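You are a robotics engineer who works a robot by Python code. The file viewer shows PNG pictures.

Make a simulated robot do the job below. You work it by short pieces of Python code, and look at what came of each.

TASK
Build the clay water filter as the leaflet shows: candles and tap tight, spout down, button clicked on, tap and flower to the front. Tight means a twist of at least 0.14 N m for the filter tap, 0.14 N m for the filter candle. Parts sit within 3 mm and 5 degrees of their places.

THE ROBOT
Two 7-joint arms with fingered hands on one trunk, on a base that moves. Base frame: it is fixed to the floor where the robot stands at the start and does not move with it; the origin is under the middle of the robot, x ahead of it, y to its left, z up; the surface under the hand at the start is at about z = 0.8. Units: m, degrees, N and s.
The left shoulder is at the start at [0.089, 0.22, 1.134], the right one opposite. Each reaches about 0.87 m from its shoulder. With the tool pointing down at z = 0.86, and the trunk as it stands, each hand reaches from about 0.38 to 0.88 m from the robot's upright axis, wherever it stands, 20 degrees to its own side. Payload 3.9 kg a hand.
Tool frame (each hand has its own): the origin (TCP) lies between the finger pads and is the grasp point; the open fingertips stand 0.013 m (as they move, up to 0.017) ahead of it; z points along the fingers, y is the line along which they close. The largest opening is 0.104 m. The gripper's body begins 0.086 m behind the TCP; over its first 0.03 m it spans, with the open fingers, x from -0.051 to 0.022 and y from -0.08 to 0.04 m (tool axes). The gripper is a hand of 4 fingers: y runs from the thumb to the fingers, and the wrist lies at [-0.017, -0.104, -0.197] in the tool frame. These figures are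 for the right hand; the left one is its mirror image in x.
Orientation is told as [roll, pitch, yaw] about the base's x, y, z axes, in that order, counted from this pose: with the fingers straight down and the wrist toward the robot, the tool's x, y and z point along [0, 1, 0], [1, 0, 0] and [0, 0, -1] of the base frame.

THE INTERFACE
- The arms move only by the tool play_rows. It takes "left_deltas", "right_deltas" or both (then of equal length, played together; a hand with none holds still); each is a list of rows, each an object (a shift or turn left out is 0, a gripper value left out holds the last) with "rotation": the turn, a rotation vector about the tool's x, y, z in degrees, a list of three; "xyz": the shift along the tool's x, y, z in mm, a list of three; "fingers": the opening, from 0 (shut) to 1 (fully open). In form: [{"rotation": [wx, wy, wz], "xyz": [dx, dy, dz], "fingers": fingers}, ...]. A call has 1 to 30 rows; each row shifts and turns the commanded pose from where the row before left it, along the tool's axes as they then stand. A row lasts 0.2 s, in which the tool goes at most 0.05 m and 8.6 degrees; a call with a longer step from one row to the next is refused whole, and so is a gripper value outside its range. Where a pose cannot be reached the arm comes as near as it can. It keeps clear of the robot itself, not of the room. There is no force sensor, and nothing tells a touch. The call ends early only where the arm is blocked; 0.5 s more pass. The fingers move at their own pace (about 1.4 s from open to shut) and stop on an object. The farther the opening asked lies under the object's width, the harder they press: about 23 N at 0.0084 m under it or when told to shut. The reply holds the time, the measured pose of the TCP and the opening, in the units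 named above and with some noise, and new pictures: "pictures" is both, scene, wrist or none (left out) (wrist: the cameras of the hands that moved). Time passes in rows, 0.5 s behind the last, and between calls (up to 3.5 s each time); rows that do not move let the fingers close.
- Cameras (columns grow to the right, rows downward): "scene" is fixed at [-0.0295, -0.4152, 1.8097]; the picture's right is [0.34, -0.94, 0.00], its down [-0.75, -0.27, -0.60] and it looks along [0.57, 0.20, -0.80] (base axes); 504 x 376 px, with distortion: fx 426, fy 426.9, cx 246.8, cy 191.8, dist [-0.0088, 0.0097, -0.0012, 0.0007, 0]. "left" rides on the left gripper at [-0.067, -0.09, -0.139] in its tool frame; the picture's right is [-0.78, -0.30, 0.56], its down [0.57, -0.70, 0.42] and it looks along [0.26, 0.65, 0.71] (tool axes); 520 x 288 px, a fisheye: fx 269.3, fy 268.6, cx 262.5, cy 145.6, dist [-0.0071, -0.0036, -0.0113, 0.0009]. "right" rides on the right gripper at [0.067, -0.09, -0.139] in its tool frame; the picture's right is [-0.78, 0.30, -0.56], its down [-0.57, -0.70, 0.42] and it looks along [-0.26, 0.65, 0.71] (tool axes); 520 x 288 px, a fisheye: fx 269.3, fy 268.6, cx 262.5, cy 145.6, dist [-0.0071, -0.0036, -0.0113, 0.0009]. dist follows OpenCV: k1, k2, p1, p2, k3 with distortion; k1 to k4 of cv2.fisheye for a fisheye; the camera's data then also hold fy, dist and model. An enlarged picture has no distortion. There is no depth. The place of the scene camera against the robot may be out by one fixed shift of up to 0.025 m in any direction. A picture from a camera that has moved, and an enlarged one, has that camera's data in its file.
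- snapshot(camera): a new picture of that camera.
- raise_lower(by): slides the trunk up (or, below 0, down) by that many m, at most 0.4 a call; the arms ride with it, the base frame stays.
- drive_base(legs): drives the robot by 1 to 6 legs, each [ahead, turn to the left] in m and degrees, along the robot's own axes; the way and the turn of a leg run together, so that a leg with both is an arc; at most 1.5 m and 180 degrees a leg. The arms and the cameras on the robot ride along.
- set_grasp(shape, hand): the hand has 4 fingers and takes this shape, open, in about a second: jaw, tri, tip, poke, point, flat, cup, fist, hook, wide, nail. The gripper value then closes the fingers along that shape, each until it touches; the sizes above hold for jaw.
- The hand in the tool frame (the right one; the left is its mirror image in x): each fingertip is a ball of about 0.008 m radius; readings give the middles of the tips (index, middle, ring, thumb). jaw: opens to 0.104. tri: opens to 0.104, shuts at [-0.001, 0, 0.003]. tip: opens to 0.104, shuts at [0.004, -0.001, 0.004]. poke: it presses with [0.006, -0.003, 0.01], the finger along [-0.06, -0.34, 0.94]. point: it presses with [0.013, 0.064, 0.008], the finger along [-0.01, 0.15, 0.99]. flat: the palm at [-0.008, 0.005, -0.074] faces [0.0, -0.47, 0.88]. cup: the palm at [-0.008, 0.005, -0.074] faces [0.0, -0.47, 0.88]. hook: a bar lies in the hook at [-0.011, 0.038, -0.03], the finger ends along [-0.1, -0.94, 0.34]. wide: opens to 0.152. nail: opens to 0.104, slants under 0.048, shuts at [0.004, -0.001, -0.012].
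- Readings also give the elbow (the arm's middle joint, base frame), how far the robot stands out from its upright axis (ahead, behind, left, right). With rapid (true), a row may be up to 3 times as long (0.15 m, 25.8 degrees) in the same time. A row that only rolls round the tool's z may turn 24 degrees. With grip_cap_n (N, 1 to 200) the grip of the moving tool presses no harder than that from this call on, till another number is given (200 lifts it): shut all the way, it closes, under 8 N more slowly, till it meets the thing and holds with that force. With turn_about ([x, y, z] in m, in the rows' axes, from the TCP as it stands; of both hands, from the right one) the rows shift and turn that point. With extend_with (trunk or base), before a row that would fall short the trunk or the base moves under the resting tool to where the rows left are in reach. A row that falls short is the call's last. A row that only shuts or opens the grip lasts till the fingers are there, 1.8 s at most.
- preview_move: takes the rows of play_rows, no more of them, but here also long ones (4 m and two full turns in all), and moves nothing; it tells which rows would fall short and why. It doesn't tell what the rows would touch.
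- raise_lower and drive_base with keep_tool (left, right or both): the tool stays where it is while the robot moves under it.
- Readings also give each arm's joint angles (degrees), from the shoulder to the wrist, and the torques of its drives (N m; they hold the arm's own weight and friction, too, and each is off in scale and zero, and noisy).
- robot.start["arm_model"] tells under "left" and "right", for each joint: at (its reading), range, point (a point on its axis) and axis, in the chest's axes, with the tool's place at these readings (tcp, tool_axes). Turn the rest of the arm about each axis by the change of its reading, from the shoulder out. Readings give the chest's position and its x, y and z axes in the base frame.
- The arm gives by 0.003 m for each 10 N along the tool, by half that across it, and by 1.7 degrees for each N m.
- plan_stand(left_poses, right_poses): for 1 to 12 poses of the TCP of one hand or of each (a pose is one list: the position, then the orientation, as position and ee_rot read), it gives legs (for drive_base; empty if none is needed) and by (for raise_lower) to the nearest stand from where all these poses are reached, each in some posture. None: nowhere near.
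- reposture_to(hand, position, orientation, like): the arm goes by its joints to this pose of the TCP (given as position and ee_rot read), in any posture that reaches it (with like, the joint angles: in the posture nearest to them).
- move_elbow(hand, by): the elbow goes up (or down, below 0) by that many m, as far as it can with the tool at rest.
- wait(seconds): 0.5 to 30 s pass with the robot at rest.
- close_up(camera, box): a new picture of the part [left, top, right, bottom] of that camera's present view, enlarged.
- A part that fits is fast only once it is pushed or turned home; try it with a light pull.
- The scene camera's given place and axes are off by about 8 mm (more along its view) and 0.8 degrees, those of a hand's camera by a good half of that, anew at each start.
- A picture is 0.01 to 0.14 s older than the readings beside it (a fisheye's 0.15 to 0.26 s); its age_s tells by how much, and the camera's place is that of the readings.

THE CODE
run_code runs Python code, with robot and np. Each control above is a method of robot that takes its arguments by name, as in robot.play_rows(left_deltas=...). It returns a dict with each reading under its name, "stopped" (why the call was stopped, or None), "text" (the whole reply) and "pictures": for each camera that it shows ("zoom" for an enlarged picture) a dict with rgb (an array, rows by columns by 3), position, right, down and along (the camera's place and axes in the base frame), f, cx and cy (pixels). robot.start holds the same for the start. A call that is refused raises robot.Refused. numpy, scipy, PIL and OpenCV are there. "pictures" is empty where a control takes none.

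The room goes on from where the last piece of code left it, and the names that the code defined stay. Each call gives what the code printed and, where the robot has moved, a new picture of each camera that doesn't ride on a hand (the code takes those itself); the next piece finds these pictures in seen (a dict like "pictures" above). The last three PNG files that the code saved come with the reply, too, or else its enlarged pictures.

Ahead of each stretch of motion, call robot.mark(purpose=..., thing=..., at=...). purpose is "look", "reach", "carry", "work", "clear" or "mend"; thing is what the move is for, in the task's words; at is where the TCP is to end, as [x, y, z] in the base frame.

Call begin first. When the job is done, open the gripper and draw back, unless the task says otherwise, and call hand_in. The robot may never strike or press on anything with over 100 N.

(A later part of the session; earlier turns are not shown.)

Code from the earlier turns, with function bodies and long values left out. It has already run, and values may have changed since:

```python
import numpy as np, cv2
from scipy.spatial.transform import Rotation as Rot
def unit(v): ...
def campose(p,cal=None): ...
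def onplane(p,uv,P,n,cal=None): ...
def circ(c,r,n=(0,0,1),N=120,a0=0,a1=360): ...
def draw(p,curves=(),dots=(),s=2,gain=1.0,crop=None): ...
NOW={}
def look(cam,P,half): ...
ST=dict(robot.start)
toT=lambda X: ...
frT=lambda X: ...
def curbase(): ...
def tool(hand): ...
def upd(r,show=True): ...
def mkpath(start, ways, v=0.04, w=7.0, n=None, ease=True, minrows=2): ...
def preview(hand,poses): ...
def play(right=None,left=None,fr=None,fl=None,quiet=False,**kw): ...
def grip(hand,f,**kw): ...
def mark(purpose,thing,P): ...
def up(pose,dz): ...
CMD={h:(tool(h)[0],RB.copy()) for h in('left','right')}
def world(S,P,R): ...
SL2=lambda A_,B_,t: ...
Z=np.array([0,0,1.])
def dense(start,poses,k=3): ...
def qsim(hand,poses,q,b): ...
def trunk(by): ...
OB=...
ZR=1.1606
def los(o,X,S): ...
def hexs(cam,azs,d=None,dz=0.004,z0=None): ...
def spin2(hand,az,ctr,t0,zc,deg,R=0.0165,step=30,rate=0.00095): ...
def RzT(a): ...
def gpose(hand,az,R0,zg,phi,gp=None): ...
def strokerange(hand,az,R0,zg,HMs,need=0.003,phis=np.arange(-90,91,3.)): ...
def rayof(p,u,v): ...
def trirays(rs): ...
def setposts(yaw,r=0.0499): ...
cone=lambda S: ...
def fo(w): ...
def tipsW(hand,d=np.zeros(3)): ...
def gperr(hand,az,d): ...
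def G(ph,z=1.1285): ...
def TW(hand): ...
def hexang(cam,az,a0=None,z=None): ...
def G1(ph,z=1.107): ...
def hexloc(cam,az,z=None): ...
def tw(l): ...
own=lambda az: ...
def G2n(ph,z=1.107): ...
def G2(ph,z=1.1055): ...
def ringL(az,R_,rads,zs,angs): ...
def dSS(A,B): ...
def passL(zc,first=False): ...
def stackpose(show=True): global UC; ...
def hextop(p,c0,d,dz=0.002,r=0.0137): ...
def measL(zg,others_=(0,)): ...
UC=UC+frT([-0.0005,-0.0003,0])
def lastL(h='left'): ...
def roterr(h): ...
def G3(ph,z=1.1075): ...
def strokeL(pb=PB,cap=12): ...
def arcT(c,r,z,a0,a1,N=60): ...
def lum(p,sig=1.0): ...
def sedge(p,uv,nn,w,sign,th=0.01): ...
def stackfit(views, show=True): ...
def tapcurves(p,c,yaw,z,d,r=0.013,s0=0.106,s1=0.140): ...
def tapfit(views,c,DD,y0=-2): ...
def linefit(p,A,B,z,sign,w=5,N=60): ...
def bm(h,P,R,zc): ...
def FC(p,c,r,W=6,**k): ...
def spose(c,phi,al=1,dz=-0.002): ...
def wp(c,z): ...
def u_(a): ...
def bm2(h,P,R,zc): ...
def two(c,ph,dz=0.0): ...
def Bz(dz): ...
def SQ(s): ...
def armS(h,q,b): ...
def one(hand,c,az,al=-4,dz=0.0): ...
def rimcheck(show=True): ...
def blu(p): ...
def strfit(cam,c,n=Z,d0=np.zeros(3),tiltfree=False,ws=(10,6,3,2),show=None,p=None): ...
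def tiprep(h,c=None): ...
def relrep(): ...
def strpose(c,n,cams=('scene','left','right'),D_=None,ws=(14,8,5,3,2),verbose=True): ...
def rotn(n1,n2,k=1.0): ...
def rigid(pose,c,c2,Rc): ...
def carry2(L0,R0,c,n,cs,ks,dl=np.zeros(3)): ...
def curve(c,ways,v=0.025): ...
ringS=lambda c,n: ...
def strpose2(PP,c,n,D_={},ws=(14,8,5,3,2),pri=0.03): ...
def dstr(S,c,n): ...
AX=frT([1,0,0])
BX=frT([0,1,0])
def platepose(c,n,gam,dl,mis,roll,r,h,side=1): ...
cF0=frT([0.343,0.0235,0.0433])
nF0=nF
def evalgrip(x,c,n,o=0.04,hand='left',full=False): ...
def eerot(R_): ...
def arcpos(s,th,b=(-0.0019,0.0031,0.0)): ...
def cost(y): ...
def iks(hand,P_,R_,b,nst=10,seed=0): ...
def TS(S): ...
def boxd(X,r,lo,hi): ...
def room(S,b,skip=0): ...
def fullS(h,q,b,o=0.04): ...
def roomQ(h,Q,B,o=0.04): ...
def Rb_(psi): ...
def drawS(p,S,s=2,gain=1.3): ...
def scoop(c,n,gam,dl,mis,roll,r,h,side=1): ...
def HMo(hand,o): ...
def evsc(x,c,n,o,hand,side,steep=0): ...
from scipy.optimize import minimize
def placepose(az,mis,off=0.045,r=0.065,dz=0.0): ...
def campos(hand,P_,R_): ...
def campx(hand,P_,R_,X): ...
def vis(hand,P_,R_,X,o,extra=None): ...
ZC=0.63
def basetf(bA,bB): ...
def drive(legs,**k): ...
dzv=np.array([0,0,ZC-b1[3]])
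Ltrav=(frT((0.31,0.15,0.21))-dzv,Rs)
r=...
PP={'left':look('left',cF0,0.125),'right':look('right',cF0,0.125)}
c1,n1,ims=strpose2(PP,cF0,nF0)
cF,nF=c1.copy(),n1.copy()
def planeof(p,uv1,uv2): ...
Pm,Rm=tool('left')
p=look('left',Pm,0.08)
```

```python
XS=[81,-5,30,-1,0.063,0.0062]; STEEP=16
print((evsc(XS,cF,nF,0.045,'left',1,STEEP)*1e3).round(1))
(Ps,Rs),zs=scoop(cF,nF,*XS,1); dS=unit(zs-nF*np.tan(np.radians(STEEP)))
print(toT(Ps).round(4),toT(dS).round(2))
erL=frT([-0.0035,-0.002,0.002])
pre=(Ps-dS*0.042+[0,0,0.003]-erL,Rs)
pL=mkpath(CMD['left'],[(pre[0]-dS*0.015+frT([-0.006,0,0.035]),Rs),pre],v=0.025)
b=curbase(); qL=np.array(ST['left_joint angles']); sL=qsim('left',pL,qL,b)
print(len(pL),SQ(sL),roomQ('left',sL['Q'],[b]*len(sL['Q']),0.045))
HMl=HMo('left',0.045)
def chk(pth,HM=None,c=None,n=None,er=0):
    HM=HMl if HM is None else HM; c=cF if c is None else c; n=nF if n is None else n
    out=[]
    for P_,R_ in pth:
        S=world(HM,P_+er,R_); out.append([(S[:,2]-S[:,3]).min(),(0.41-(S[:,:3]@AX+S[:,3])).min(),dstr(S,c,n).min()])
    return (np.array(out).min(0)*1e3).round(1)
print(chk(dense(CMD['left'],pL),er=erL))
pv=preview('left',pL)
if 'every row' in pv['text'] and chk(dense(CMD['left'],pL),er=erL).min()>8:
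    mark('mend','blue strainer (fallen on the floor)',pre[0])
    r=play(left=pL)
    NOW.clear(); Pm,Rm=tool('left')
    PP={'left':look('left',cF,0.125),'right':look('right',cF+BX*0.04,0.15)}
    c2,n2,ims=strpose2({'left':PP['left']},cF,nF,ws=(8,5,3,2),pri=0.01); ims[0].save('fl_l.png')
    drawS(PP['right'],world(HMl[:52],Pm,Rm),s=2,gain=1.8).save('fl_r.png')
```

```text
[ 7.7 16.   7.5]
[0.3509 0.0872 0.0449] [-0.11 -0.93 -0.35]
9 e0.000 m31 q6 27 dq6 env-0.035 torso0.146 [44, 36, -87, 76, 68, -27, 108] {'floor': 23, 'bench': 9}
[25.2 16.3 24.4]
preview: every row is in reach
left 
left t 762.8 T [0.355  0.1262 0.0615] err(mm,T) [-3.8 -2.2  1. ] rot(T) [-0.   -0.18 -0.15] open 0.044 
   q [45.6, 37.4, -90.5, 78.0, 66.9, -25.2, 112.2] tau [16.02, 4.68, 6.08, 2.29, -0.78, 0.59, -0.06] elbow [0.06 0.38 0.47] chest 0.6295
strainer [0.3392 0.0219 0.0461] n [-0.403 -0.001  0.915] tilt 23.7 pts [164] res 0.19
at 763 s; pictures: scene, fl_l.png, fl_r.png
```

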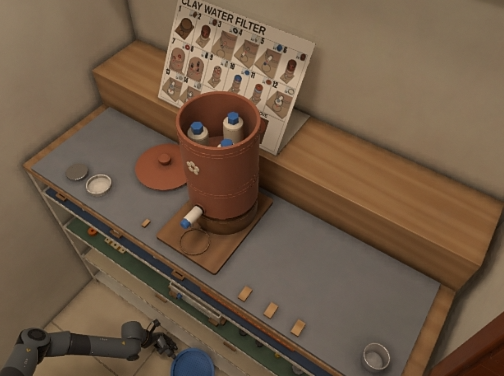

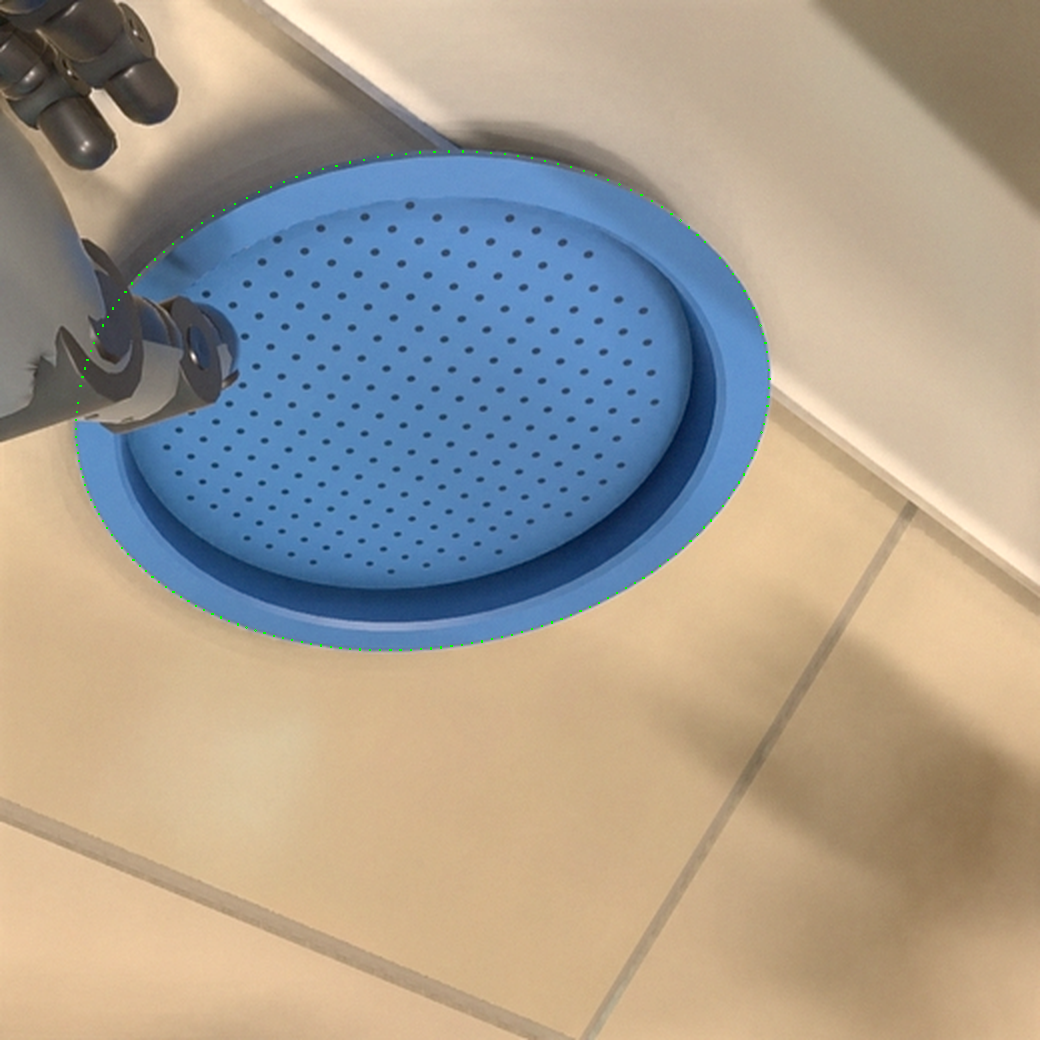

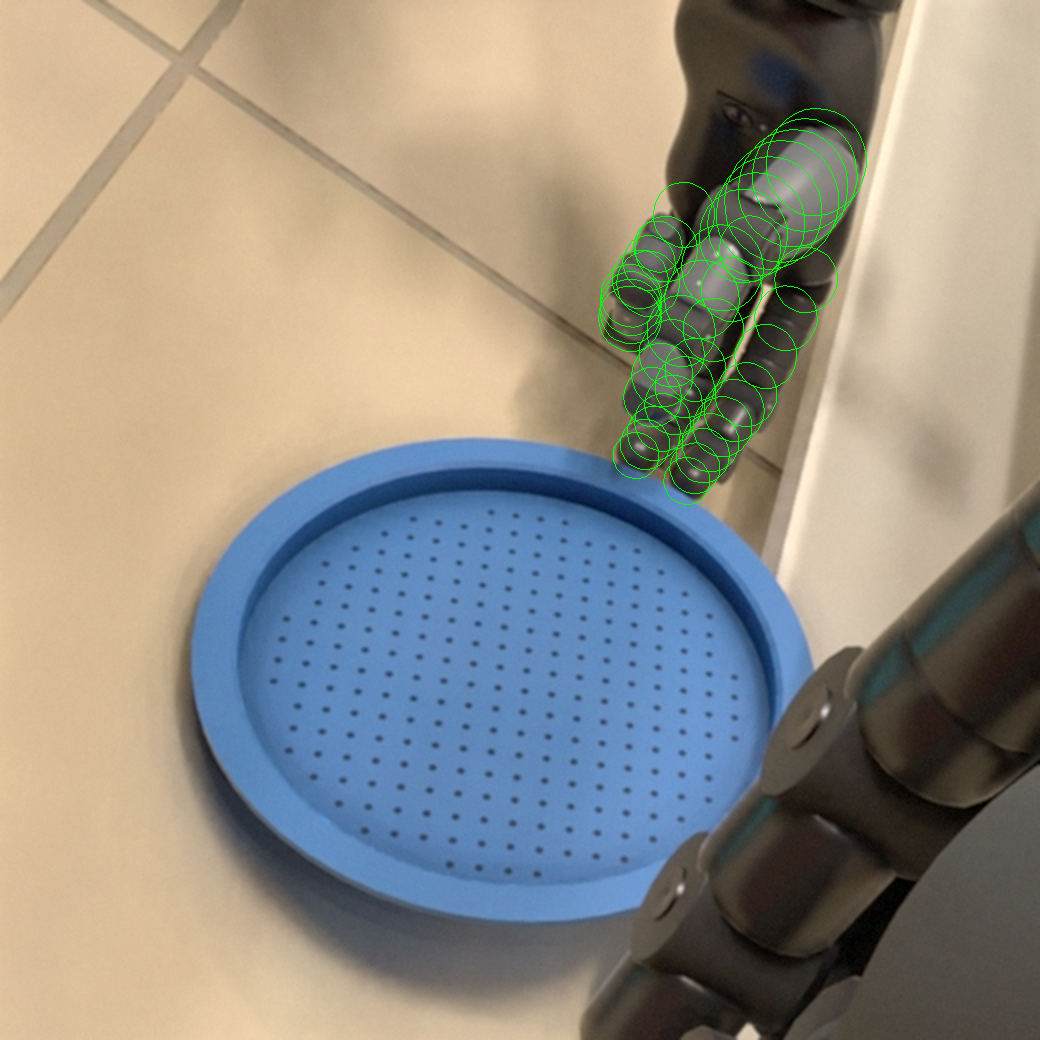

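```python
cF=(cF+c2)/2; nF=unit(nF+n2)
(Ps,Rs),zs=scoop(cF,nF,*XS,1); dS=unit(zs-nF*np.tan(np.radians(STEEP)))
erL=tool('left')[0]-CMD['left'][0]; print(toT(erL))
pL=mkpath(CMD['left'],[(Ps-dS*0.024-[0,0,0.002]-erL,Rs),(Ps-[0,0,0.001]-erL,Rs)],v=0.010)
print(len(pL),chk(dense(CMD['left'],pL),er=erL))
mark('mend','blue strainer (fallen on the floor)',Ps)
r=play(left=pL)
NOW.clear(); Pm,Rm=tool('left'); print(toT(Pm-Ps)*1e3)
PP={'left':look('left',cF,0.125),'right':look('right',cF+BX*0.04,0.12)}
c3,n3,ims=strpose2({'left':PP['left']},cF,nF,ws=(8,5,3,2),pri=0.01); ims[0].save('fl_l.png')
draw(PP['right'],[],s=2,gain=1.8).save('fl_r.png')
def tipsrel(c,n,hand='left'):
    Pm,Rm=tool(hand); T_=Pm+np.array(ST[hand+'_fingertips'])@Rm.T; E_=T_-c; h=E_@n; return np.c_[np.linalg.norm(E_-np.outer(h,n),axis=1),h,T_[:,2]].round(4)
print(tipsrel(c3,n3))
```

```text
[-0.0038 -0.0022  0.001 ]
7 [ 6.8 16.7  7. ]
left t 764.7 T [0.3524 0.0869 0.0455] err(mm,T) [-2.5 -2.6  2.5] rot(T) [-0.04 -0.05 -0.42] open 0.044 
   q [43.9, 31.4, -91.2, 74.0, 60.5, -24.7, 118.1] tau [15.12, 2.66, 6.03, 2.56, -0.74, 0.6, 0.01] elbow [0.06 0.35 0.45] chest 0.6299
[ 1.3786 -0.4767  0.4975]
strainer [0.3405 0.0212 0.0478] n [-0.401  0.001  0.916] tilt 23.6 pts [149] res 0.18
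[[ 0.0779 -0.0352  0.0244]
 [ 0.08   -0.0345  0.0166]
 [ 0.1156  0.0265  0.0687]
 [ 0.0488  0.0182  0.0666]]
at 765 s; pictures: scene, fl_l.png, fl_r.png
```

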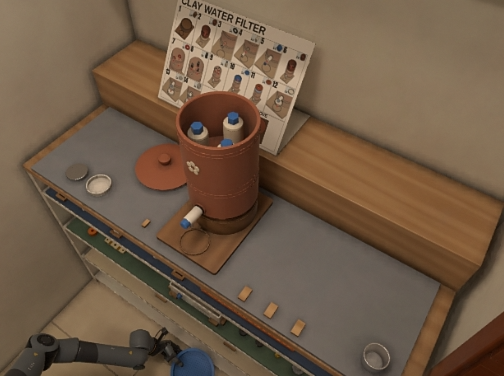

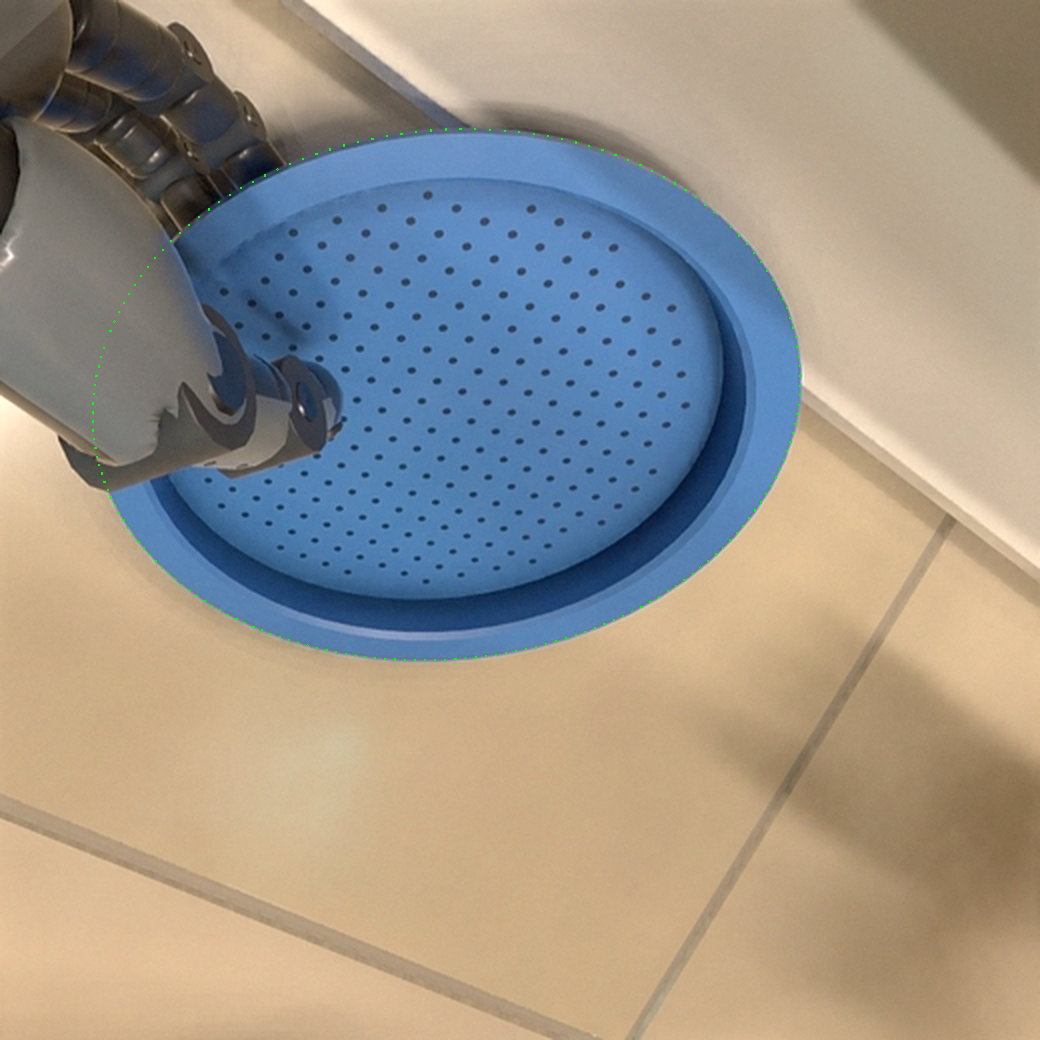

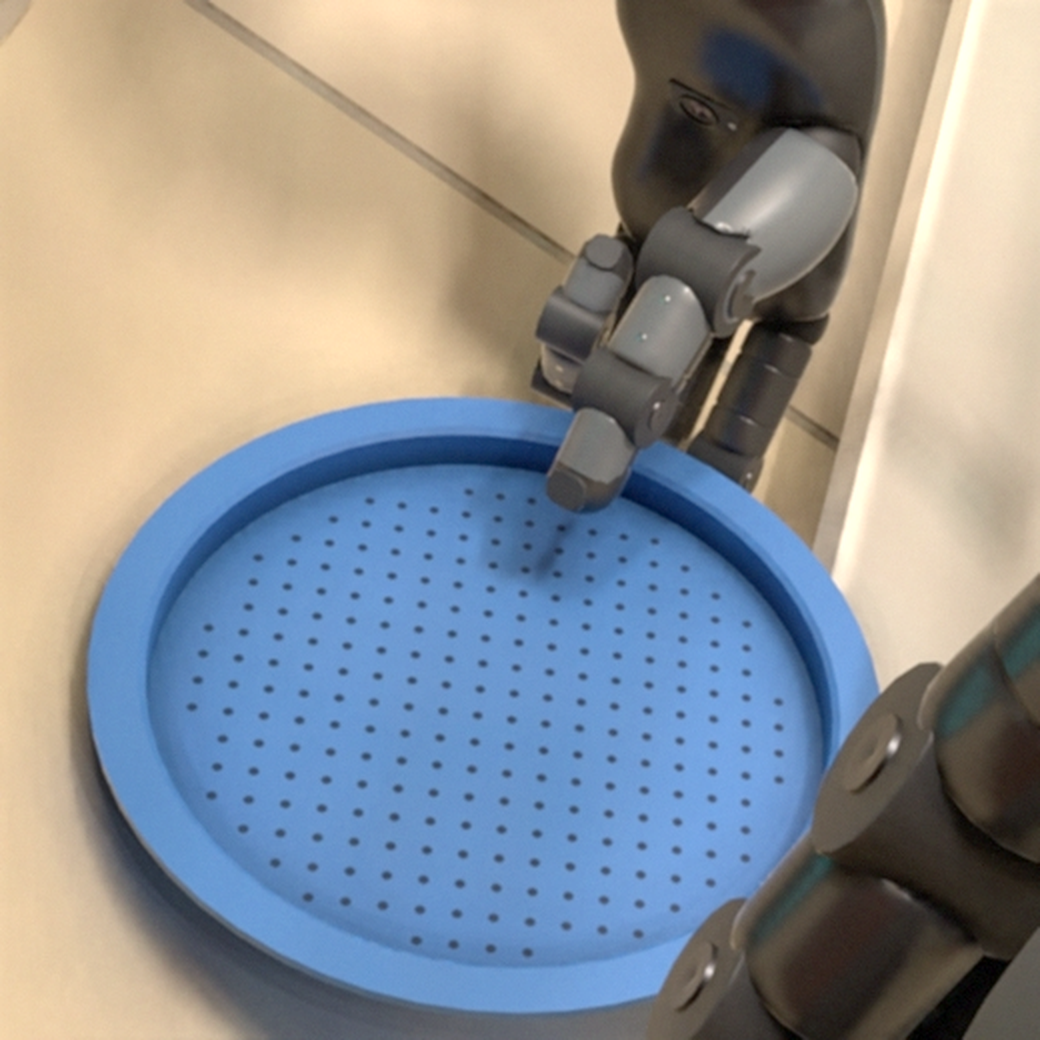

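```python
mark('mend','blue strainer (fallen on the floor)',Ps)
r=grip('left',0.0,grip_cap_n=18)
def strcheck(c,n,cams=('left',),half=0.125,save=True,ws=(14,8,5,3,2)):
    NOW.clear(); Pm,Rm=tool('left')
    PP={k:look(k,c,half) for k in cams}
    c_,n_,ims=strpose2({'left':PP['left']},c,n,ws=ws,pri=0.01)
    if save:
        ims[0].save('fl_l.png')
        for k in cams[1:]: draw(PP[k],[circ(c_,0.091,n_,90)],s=2,gain=1.8).save(f'fl_{k}.png')
    print('in tool: c',((c_-Pm)@Rm).round(4),'n',(n_@Rm).round(3),'mis %.1f'%np.degrees(np.arctan2(-(n_@Rm)[2],-(n_@Rm)[1]))); print(tipsrel(c_,n_))
    return c_,n_
c4,n4=strcheck(c3,n3,('left','right'))
print(ST['left_fingertips'],ST['left_opening'])
```

```text
left t 766.8 T [0.3523 0.0869 0.0454] err(mm,T) [-2.5 -2.7  2.5] rot(T) [-0.07 -0.06 -0.41] open 0.0011 
   q [43.9, 31.4, -91.2, 74.0, 60.5, -24.7, 118.1] tau [16.29, 3.75, 5.88, 3.07, -0.51, 0.53, -0.02] elbow [0.06 0.35 0.45] chest 0.6299
   tips [[-0.0069, 0.0076, 0.004], [0.0105, 0.0078, 0.004], [0.0303, -0.0067, -0.0541], [-0.0008, -0.0117, 0.0023]]
strainer [0.3367 0.0178 0.0481] n [-0.401 -0.05   0.915] tilt 23.8 pts [155] res 0.2
in tool: c [-0.0042 -0.0425  0.0566] n [ 0.002 -0.891 -0.454] mis 27.0
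[[ 0.0697 -0.0207  0.0402]
 [ 0.0713 -0.0208  0.0335]
 [ 0.1199  0.0185  0.0686]
 [ 0.0625 -0.0027  0.0533]]
[[-0.0069, 0.0076, 0.004], [0.0105, 0.0078, 0.004], [0.0303, -0.0067, -0.0541], [-0.0008, -0.0117, 0.0023]] 0.0011
at 767 s; pictures: scene, fl_l.png, fl_right.png
```

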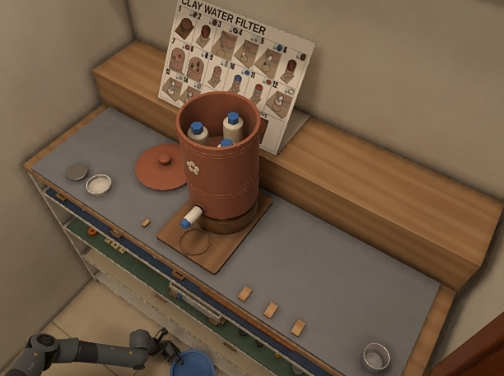

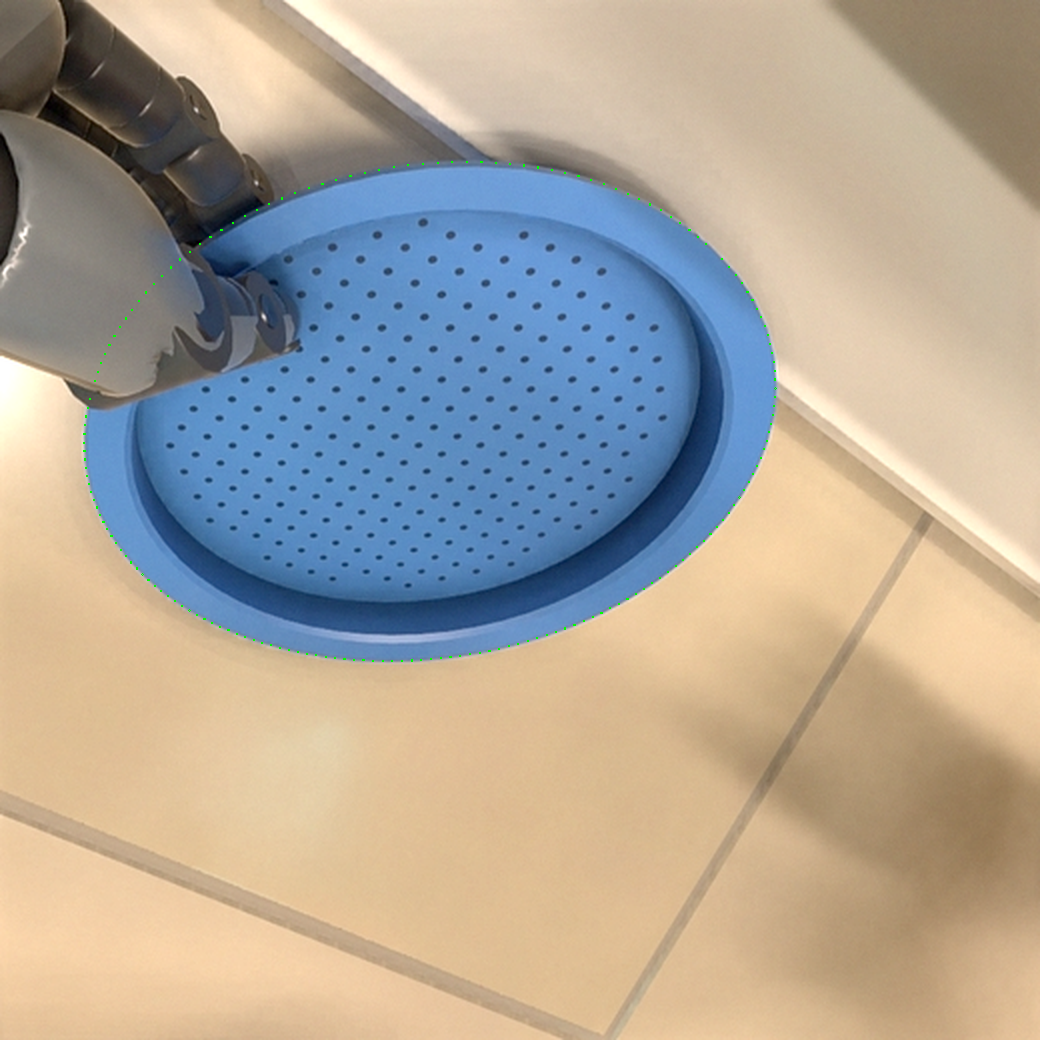

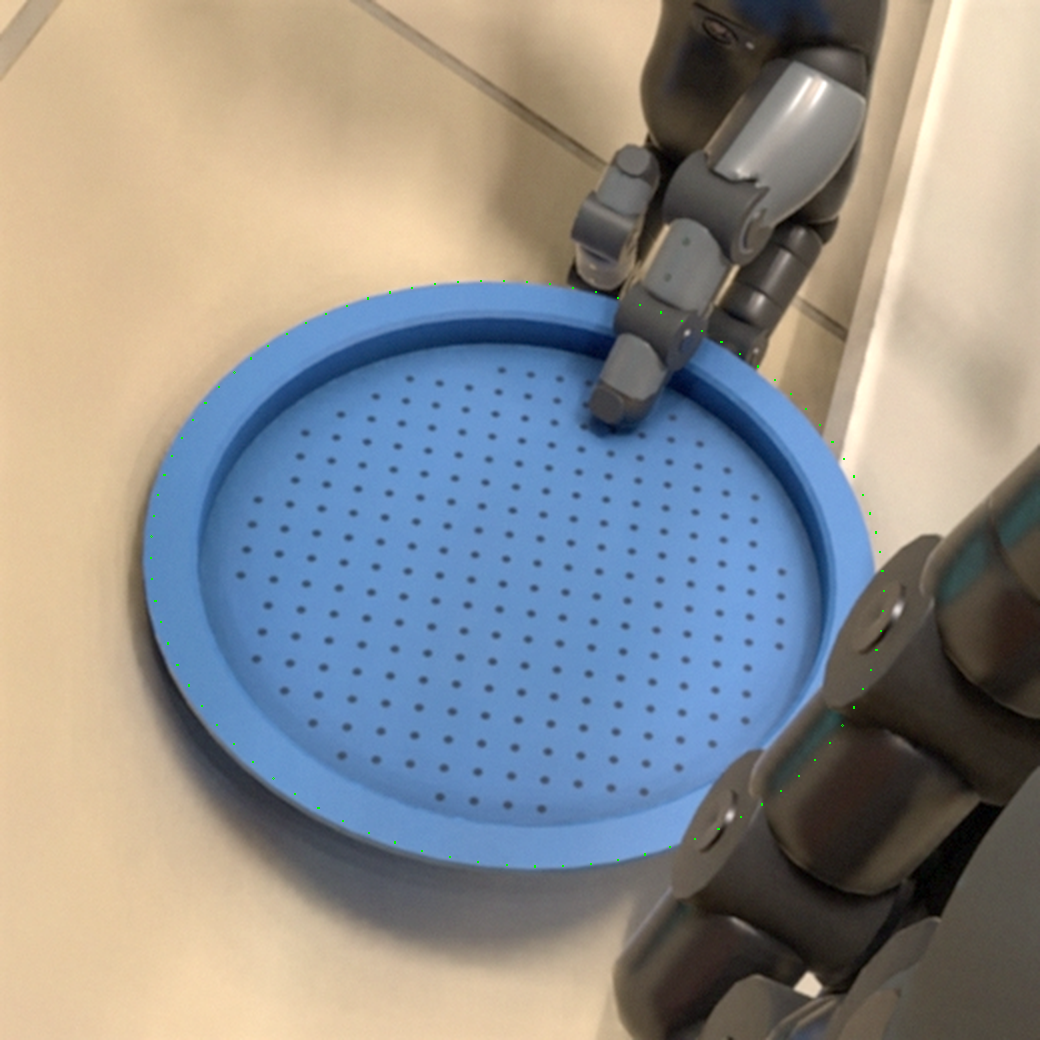

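```python
Pm,Rm=tool('left'); erL=Pm-CMD['left'][0]
cT=(c4-Pm)@Rm; nT=n4@Rm
def rot_to(n1_,n2_):
    ax=np.cross(n1_,n2_); an=np.arctan2(np.linalg.norm(ax),n1_@n2_); return Rot.from_rotvec(unit(ax)*an).as_matrix()
Rl=rot_to(n4,Z)@CMD['left'][1]
P0=CMD['left'][0]
pL=mkpath(CMD['left'],[(P0+frT([-0.018,0.002,0.022]),SL2(CMD['left'][1],Rl,0.12)),(P0+frT([-0.045,0.01,0.065]),Rl)],v=0.012,w=4)
def strS(P_,R_,cT=None,nT=None):
    cT=globals()['cT'] if cT is None else cT; nT=globals()['nT'] if nT is None else nT
    c=P_+R_@cT; n=R_@nT; return np.vstack([np.c_[circ(c-n*0.0015,0.0895,n,48),np.full(48,0.0015)],np.c_[circ(c-n*0.0127,0.0795,n,48),np.full(48,0.0015)]])
for P_,R_ in pL:
    S=strS(P_+erL,R_); X=np.array([toT(x) for x in S[:,:3]]); print(toT(P_+erL).round(3),'floor %.3f'%(X[:,2].min()),'shelf %.3f'%np.hypot(np.maximum(0.41-X[:,0],0),np.maximum(X[:,2]-0.06,0)).min(),'hand',chk([(P_,R_)],HMo('left',0.003),er=erL)[:2])
b=curbase(); sL=qsim('left',pL,np.array(ST['left_joint angles']),b); print(SQ(sL),roomQ('left',sL['Q'],[b]*len(sL['Q']),0.003))
```

```text
[0.35  0.087 0.049] floor 0.008 shelf 0.007 hand [21.8 22.3]
[0.344 0.088 0.055] floor 0.016 shelf 0.015 hand [28.4 25.4]
[0.337 0.088 0.064] floor 0.026 shelf 0.025 hand [36.8 28.8]
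[0.331 0.09  0.072] floor 0.039 shelf 0.033 hand [44.9 27. ]
[0.326 0.091 0.08 ] floor 0.053 shelf 0.039 hand [52.8 21.4]
[0.32  0.092 0.088] floor 0.067 shelf 0.045 hand [60.5 15.7]
[0.316 0.093 0.095] floor 0.081 shelf 0.050 hand [67.7  9.8]
[0.311 0.095 0.103] floor 0.095 shelf 0.056 hand [74.6  3.7]
[0.308 0.096 0.108] floor 0.105 shelf 0.059 hand [79.3 -1. ]
[0.307 0.097 0.11 ] floor 0.109 shelf 0.061 hand [81.2 -3.3]
e0.000 m53 q6 25 dq6 env-0.035 torso0.134 [49, 38, -83, 83, 90, -51, 107] {'floor': 17, 'bench': -7}
at 767 s; pictures: none, as the robot has not moved
```

```python
Rl=RzT(14)@rot_to(n4,Z)@CMD['left'][1]
pL=mkpath(CMD['left'],[(P0+frT([-0.022,0.002,0.022]),SL2(CMD['left'][1],Rl,0.12)),(P0+frT([-0.075,0.008,0.065]),Rl)],v=0.014,w=4)
mn=[]
for P_,R_ in pL:
    S=strS(P_+erL,R_); X=np.array([toT(x) for x in S[:,:3]]); mn.append([X[:,2].min()*1e3,1e3*np.hypot(np.maximum(0.41-X[:,0],0),np.maximum(X[:,2]-0.06,0)).min(),*chk([(P_,R_)],HMo('left',0.003),er=erL)[:2]])
print(np.round(mn).T)
b=curbase(); sL=qsim('left',pL,np.array(ST['left_joint angles']),b); print(SQ(sL),roomQ('left',sL['Q'],[b]*len(sL['Q']),0.003))
if np.array(mn)[:,3].min()>18:
    mark('mend','blue strainer (fallen on the floor)',pL[-1][0])
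    r=play(left=pL)
    Pm,Rm=tool('left'); print(ST['left_fingertips'])
    c5,n5=strcheck(Pm+Rm@cT,Rm@nT,('left','right'),ws=(30,20,14,8,5,3,2))
```

```text
[[  8.  17.  28.  39.  52.  65.  77.  88.  99. 106. 109.]
 [  8.  16.  27.  35.  41.  48.  54.  59.  64.  68.  69.]
 [ 22.  29.  38.  45.  52.  59.  65.  71.  76.  80.  81.]
 [ 23.  28.  34.  37.  38.  39.  41.  42.  44.  45.  46.]]
e0.000 m42 q6 26 dq4 env-0.035 torso0.134 [40, 45, -81, 97, 74, -46, 130] {'floor': 17, 'bench': 16}
left t 769.6 T [0.2766 0.0956 0.1102] err(mm,T) [-3.3 -2.   2.2] rot(T) [ 0.21 -0.08 -0.51] open 0.0008 
   q [44.9, 46.9, -86.5, 98.6, 75.3, -41.9, 132.6] tau [15.5, 4.09, 7.35, 4.05, -0.3, 0.38, -0.03] elbow [0.03 0.41 0.49] chest 0.6295
[[-0.0068, 0.0079, 0.0033], [0.0113, 0.0068, 0.0033], [0.0301, -0.0046, -0.0639], [-0.0001, -0.0066, 0.0018]]
strainer [0.2838 0.0269 0.1114] n [ 0.063 -0.151  0.987] tilt 9.4 pts [160] res 0.21
in tool: c [-0.0071 -0.0328  0.0604] n [-0.06  -0.945 -0.321] mis 18.8
[[ 0.0672 -0.0201  0.1016]
 [ 0.069  -0.0202  0.1026]
 [ 0.1323  0.0111  0.1438]
 [ 0.0643 -0.0063  0.1152]]
at 770 s; pictures: scene, fl_l.png, fl_right.png
```

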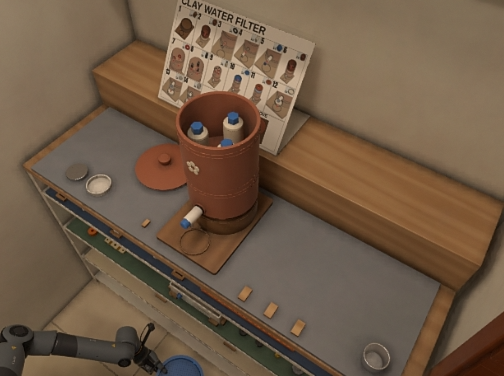

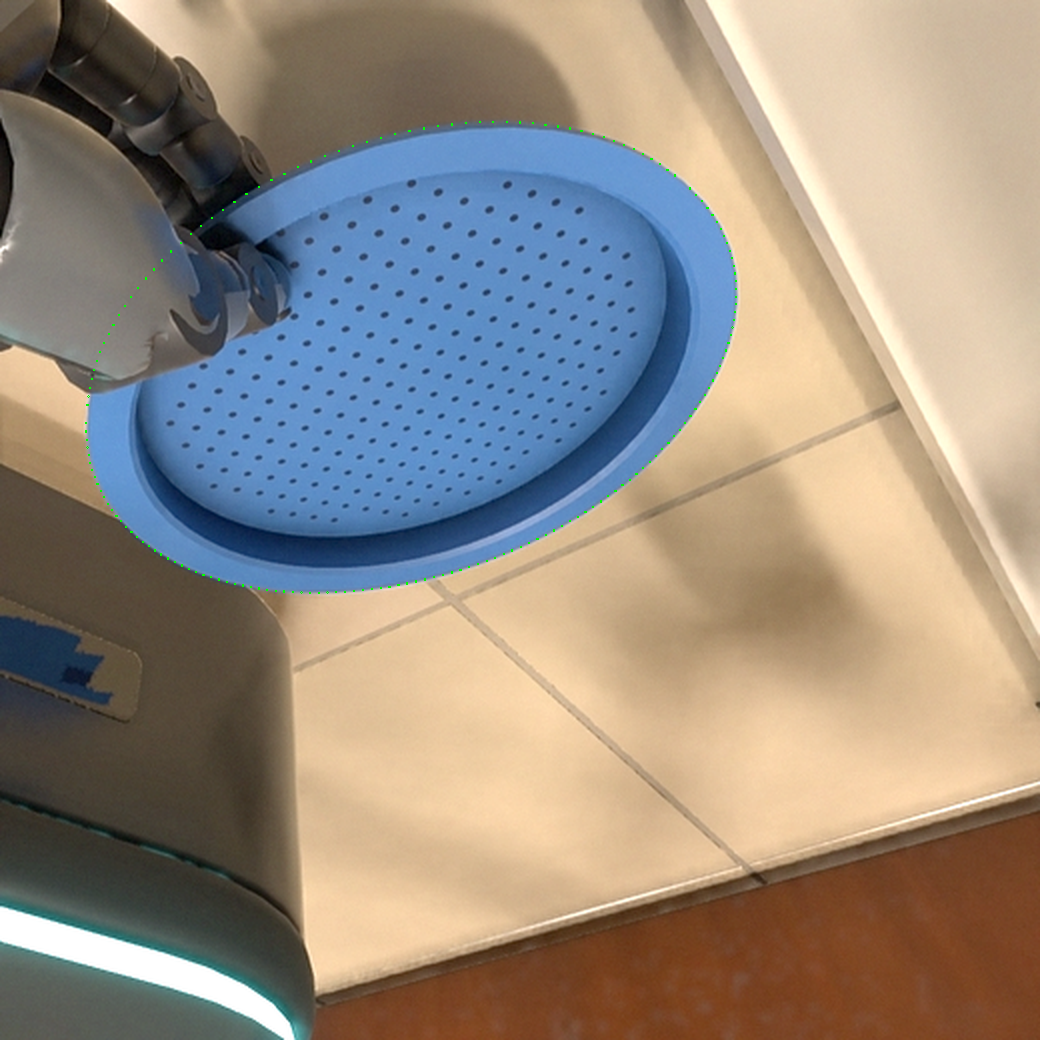

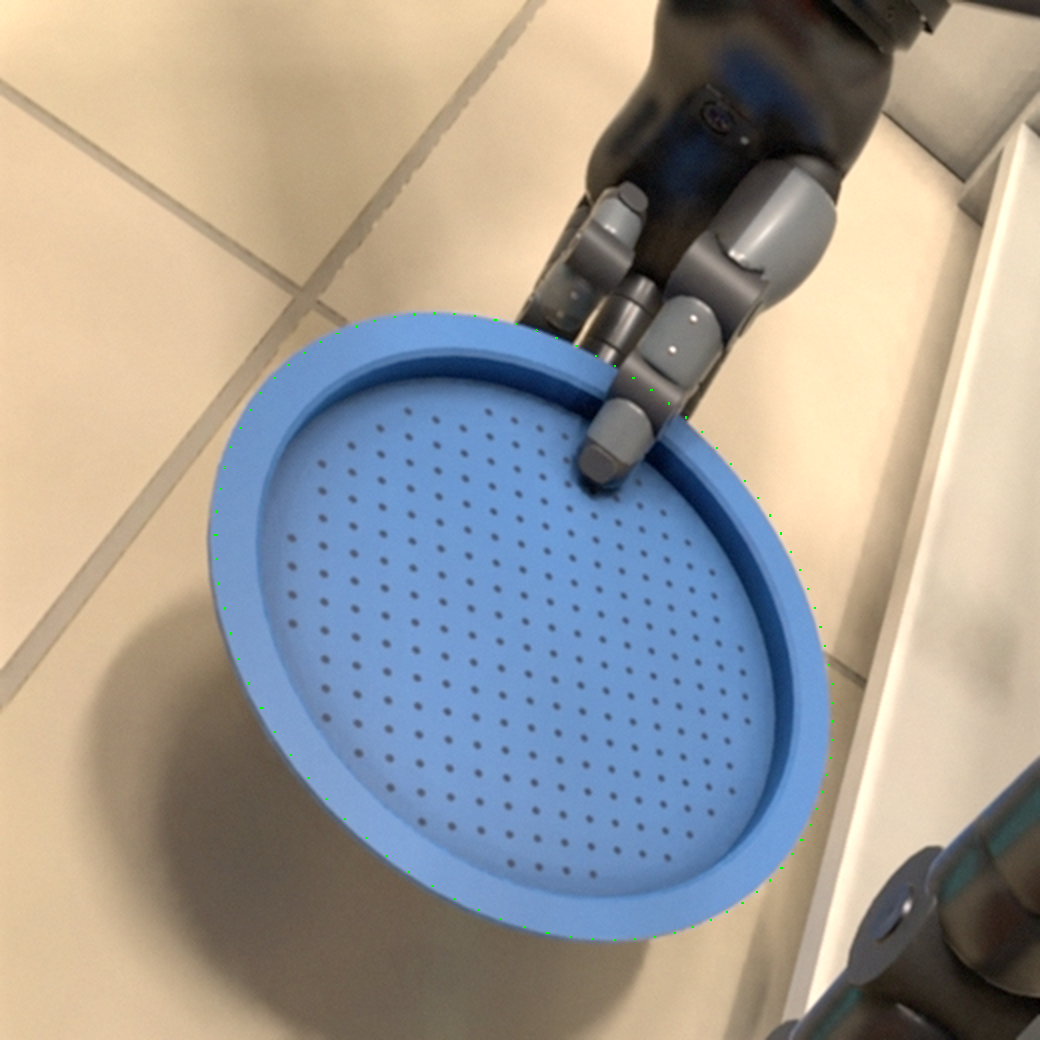

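```python
cT5=(c5-Pm)@Rm; nT5=n5@Rm
r=robot.wait(seconds=3); upd(r,False); print(ST['t'],ST['left_fingertips'])
Pm,Rm=tool('left')
c6,n6=strcheck(Pm+Rm@cT5,Rm@nT5,('left',),ws=(10,5,3,2),save=False)
```

```text
772.6 [[-0.007, 0.0082, 0.0029], [0.0113, 0.0068, 0.0033], [0.03, -0.0042, -0.0648], [-0.0001, -0.0066, 0.0018]]
strainer [0.2842 0.0267 0.1111] n [ 0.078 -0.152  0.985] tilt 9.8 pts [161] res 0.2
in tool: c [-0.0076 -0.0328  0.0605] n [-0.075 -0.945 -0.32 ] mis 18.7
[[ 0.0677 -0.0203  0.1013]
 [ 0.0691 -0.0205  0.1024]
 [ 0.1336  0.0102  0.1436]
 [ 0.0644 -0.0065  0.115 ]]
at 773 s; pictures: scene, 2172_zoom.png
```

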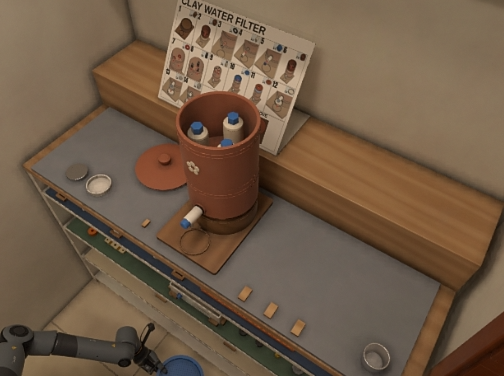

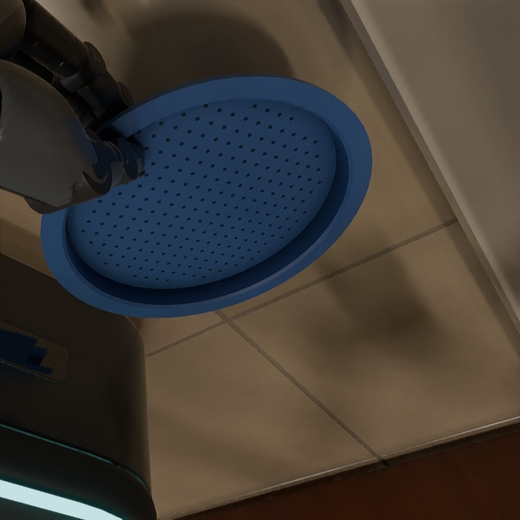

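```python
Pm,Rm=tool('left'); cT=(c6-Pm)@Rm; nT=n6@Rm; erL=Pm-CMD['left'][0]
tipT=np.array(ST['left_fingertips']); gT=(tipT[0]+tipT[1])/2
uT=unit((gT-cT)-nT*((gT-cT)@nT))   # from strainer centre toward fingers, in tool axes
def handfor(c,az,tilt=0.):
    u=frT([np.cos(np.radians(az)),np.sin(np.radians(az)),0]); t=np.radians(tilt)
    n=Z*np.cos(t)+u*np.sin(t); u2=u*np.cos(t)-Z*np.sin(t)      # tilt>0: far side up
    R_=np.c_[u2,np.cross(n,u2),n]@np.c_[uT,np.cross(nT,uT),nT].T
    return c-R_@cT,R_
uaz=lambda az:frT([np.cos(np.radians(az)),np.sin(np.radians(az)),0])
print('now az',np.degrees(np.arctan2(*toT(Rm@uT)[[1,0]])))
b=curbase(); qL=np.array(ST['left_joint angles']); qR=np.array(ST['right_joint angles'])
Bv=[b+np.array([0,0,0,t]) for t in np.linspace(0,0.75,16)]
print('ride',roomQ('left',[qL]*16,Bv,0.003),roomQ('right',[qR]*16,Bv,0.0),'strainer a max',(strS(Pm,Rm)[:,:3]@AX).max())
for zc in (1.2,1.3,1.42):
  for az in (105,120,135):
    b2=b.copy(); b2[3]=zc; dz=zc-b[3]
    cP=np.r_[UC[:2],ZR+0.0142]+0.043*uaz(az)
    S0=up(CMD['left'],dz); w1=handfor(frT([0.30,0.06,max(S0[0][2]+0.1,1.02)]),(az+102)/2); w2=handfor(frT([0.40,0.10,1.20]),az); w3=handfor(cP+uaz(az)*0.02+[0,0,0.035],az); w4=handfor(cP,az)
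    pth=mkpath(S0,[w1,w2,w3,w4],v=0.035); s=qsim('left',pth,qL,b2); print(zc,az,len(pth),SQ(s),roomQ('left',s['Q'],[b2]*len(s['Q']),0.003))
```

```text
now az 97.05560533156182
ride {'floor': 81, 'bench': 45} {'bench': 42, 'wr': 50} strainer a max 0.3733109220458961
1.2 105 25 e0.016 m9 q6 43 dq35 env0.045 torso0.122 [98, 16, -39, 15, 91, -93, 105] {'bench': 42, 'pot': 8}
1.2 120 24 e0.000 m3 q6 42 dq12 env0.046 torso0.165 [88, 41, -59, 67, 107, -75, 142] {'bench': 43, 'pot': 7}
1.2 135 24 e0.079 m2 q6 42 dq34 env0.046 torso0.037 [64, 18, -19, 86, 57, -99, 163] {'bench': 44, 'pot': 7}
1.3 105 22 e0.003 m13 q6 42 dq21 env0.105 torso0.128 [89, 14, -41, 18, 92, -86, 101] {'pot': 7}
1.3 120 21 e0.000 m6 q6 42 dq12 env0.106 torso0.169 [78, 40, -61, 72, 102, -67, 140] {'pot': 7}
1.3 135 21 e0.000 m2 q6 42 dq39 env0.107 torso0.113 [52, 16, -21, 88, 50, -92, 159] {'pot': 7}
1.42 105 19 e0.016 m23 q6 39 dq25 env0.131 torso0.130 [75, 15, -46, 28, 91, -77, 101] {'pot': 8}
1.42 120 18 e0.000 m14 q6 36 dq12 env0.124 torso0.160 [69, 34, -63, 67, 96, -59, 135] {'pot': 7}
1.42 135 18 e0.000 m3 q6 35 dq13 env0.136 torso0.121 [45, 22, -34, 84, 54, -74, 157] {'pot': 7}
at 773 s; pictures: none, as the robot has not moved
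```

```python
def strclear(pth):
    o=[]
    for P_,R_ in pth:
        S=strS(P_,R_); o.append([OB['pots'](S),OB['tap'](S),room(S,b)['bench']])
    return (np.array(o)*1e3).round()
for zc,az,azm in [(1.42,120,100),(1.36,120,100),(1.42,125,105),(1.46,120,100)]:
    b2=b.copy(); b2[3]=zc; dz=zc-b[3]
    cP=np.r_[UC[:2],ZR+0.0142]+0.043*uaz(az)
    S0=up(CMD['left'],dz); w1=handfor(frT([0.385,0.09,1.09]),azm); w2=handfor(frT([0.44,0.12,1.205]),(az+azm)/2); w3=handfor(cP+uaz(az)*0.02+[0,0,0.03],az); w4=handfor(cP,az)
    pth=mkpath(S0,[w1,w2,w3,w4],v=0.03); s=qsim('left',pth,qL,b2); print(zc,az,len(pth),SQ(s),roomQ('left',s['Q'],[b2]*len(s['Q']),0.003))
    print(np.round(s['Q'][::3]).astype(int).tolist()); print(strclear(pth)[:,0])
```

```text
1.42 120 20 e0.000 m36 q6 42 dq8 env0.146 torso0.161 [70, 35, -66, 67, 99, -58, 134] {'pot': 7}
[[45, 47, -86, 99, 75, -42, 133], [47, 50, -81, 100, 83, -45, 127], [50, 55, -74, 101, 94, -49, 121], [54, 60, -67, 102, 102, -54, 120], [60, 65, -62, 105, 106, -59, 129], [65, 55, -63, 91, 103, -60, 133], [71, 40, -65, 72, 100, -60, 136]]
[142. 131. 118. 105.  92.  81.  70.  60.  50.  42.  35.  42.  38.  30.  30.  30.  30.  29.  11.   0.]
1.36 120 21 e0.000 m33 q6 43 dq9 env0.116 torso0.167 [75, 38, -65, 70, 101, -62, 138] {'pot': 7}
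[[45, 47, -86, 99, 75, -42, 133], [47, 52, -81, 103, 82, -45, 130], [51, 58, -74, 107, 92, -50, 126], [55, 62, -67, 107, 102, -56, 123], [61, 67, -60, 108, 108, -61, 129], [66, 65, -59, 102, 108, -64, 135], [74, 46, -62, 78, 104, -65, 137], [75, 38, -65, 70, 101, -62, 138]]
[143. 135. 124. 113. 103.  93.  83.  73.  64.  55.  45.  37.  40.  40.  31.  30.  30.  30.  29.  11.   0.]
1.42 125 19 e0.000 m25 q6 42 dq8 env0.140 torso0.167 [69, 38, -68, 75, 93, -54, 146] {'pot': 7}
[[45, 47, -86, 99, 75, -42, 133], [47, 51, -81, 101, 82, -44, 130], [50, 58, -74, 105, 91, -47, 127], [54, 63, -67, 108, 98, -51, 130], [60, 67, -62, 110, 102, -55, 139], [66, 53, -65, 92, 98, -56, 143], [70, 40, -67, 77, 94, -55, 146]]
[142. 131. 117. 103.  90.  78.  67.  56.  46.  38.  38.  41.  32.  30.  30.  30.  29.  11.   0.]
1.46 120 19 e0.000 m39 q6 42 dq9 env0.150 torso0.155 [68, 32, -66, 62, 98, -55, 131] {'pot': 7}
[[45, 47, -86, 99, 75, -42, 133], [47, 49, -81, 97, 85, -44, 125], [50, 53, -73, 97, 96, -49, 117], [54, 59, -67, 100, 101, -53, 121], [58, 62, -64, 101, 103, -56, 129], [65, 47, -65, 80, 101, -58, 131], [68, 34, -66, 64, 98, -56, 132]]
[141. 128. 111.  96.  83.  70.  60.  49.  41.  35.  42.  38.  30.  30.  30.  30.  29.  11.   0.]
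at 773 s; pictures: none, as the robot has not moved
```

```python
mark('carry','blue strainer',CMD['left'][0]+[0,0,0.79])
r=trunk(0.395); tp=np.array(ST['left_fingertips']); print(r['stopped'],tp.tolist())
ok=r['stopped'] is None and np.abs(tp-tipT)[[0,1,3]].max()<0.0012
if ok:
    r=trunk(0.395); print(r['stopped'],ST['left_fingertips'])
Pm,Rm=tool('left')
c7,n7=strcheck(Pm+Rm@cT,Rm@nT,('left',),ws=(14,8,5,3,2))
```

```text
dz 0.3953
left t 778.2 T [0.2753 0.0961 0.5046] err(mm,T) [-4.5 -1.4  1.6] rot(T) [ 0.15  0.07 -0.48] open 0.0007 
   q [45.2, 46.8, -86.9, 98.4, 75.5, -41.7, 132.5] tau [15.28, 5.27, 7.43, 3.64, -0.37, 0.46, -0.02] elbow [0.04 0.41 0.89] chest 1.0248
right t 778.2 T [ 0.3131 -0.206   0.6547] err(mm,T) [-1.9 -6.   1. ] rot(T) [-0.49 -0.5  -0.05] open 0.0 
   q [61.9, 101.8, -96.9, 131.3, 111.0, -22.4, -50.8] tau [7.85, 7.0, 6.19, 0.27, -0.28, 0.22, 0.06] elbow [ 0.12 -0.48  1.09] chest 1.0248
None [[-0.007, 0.0082, 0.0029], [0.0107, 0.0057, 0.0027], [0.03, -0.0042, -0.0648], [-0.0001, -0.0066, 0.0018]]
dz 0.39380000000000015
left t 783.5 T [0.2763 0.0967 0.8986] err(mm,T) [-3.5 -0.9  0.6] rot(T) [ 0.12  0.11 -0.64] open 0.0007 
   q [45.3, 46.7, -87.0, 98.3, 75.6, -41.6, 132.5] tau [16.05, 5.01, 7.19, 3.4, -0.29, 0.37, 0.03] elbow [0.04 0.41 1.28] chest 1.4186
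right t 783.5 T [ 0.3139 -0.2058  1.0508] err(mm,T) [-1.1 -5.8  2.1] rot(T) [-0.52 -0.5  -0.13] open 0.0 
   q [61.7, 101.7, -96.6, 131.3, 110.9, -22.4, -50.6] tau [7.96, 7.27, 6.09, 0.66, -0.31, 0.23, 0.1] elbow [ 0.12 -0.48  1.48] chest 1.4186
None [[-0.007, 0.0082, 0.0029], [0.0107, 0.0057, 0.0027], [0.03, -0.0042, -0.0648], [-0.0001, -0.0066, 0.0018]]
strainer [0.2836 0.0276 0.8995] n [ 0.091 -0.16   0.983] tilt 10.6 pts [156] res 0.2
in tool: c [-0.0073 -0.0326  0.0609] n [-0.085 -0.947 -0.31 ] mis 18.1
[[ 0.0678 -0.0207  0.89  ]
 [ 0.0692 -0.0198  0.8924]
 [ 0.1339  0.0089  0.9323]
 [ 0.0646 -0.0069  0.9037]]
at 784 s; pictures: scene, fl_l.png
```

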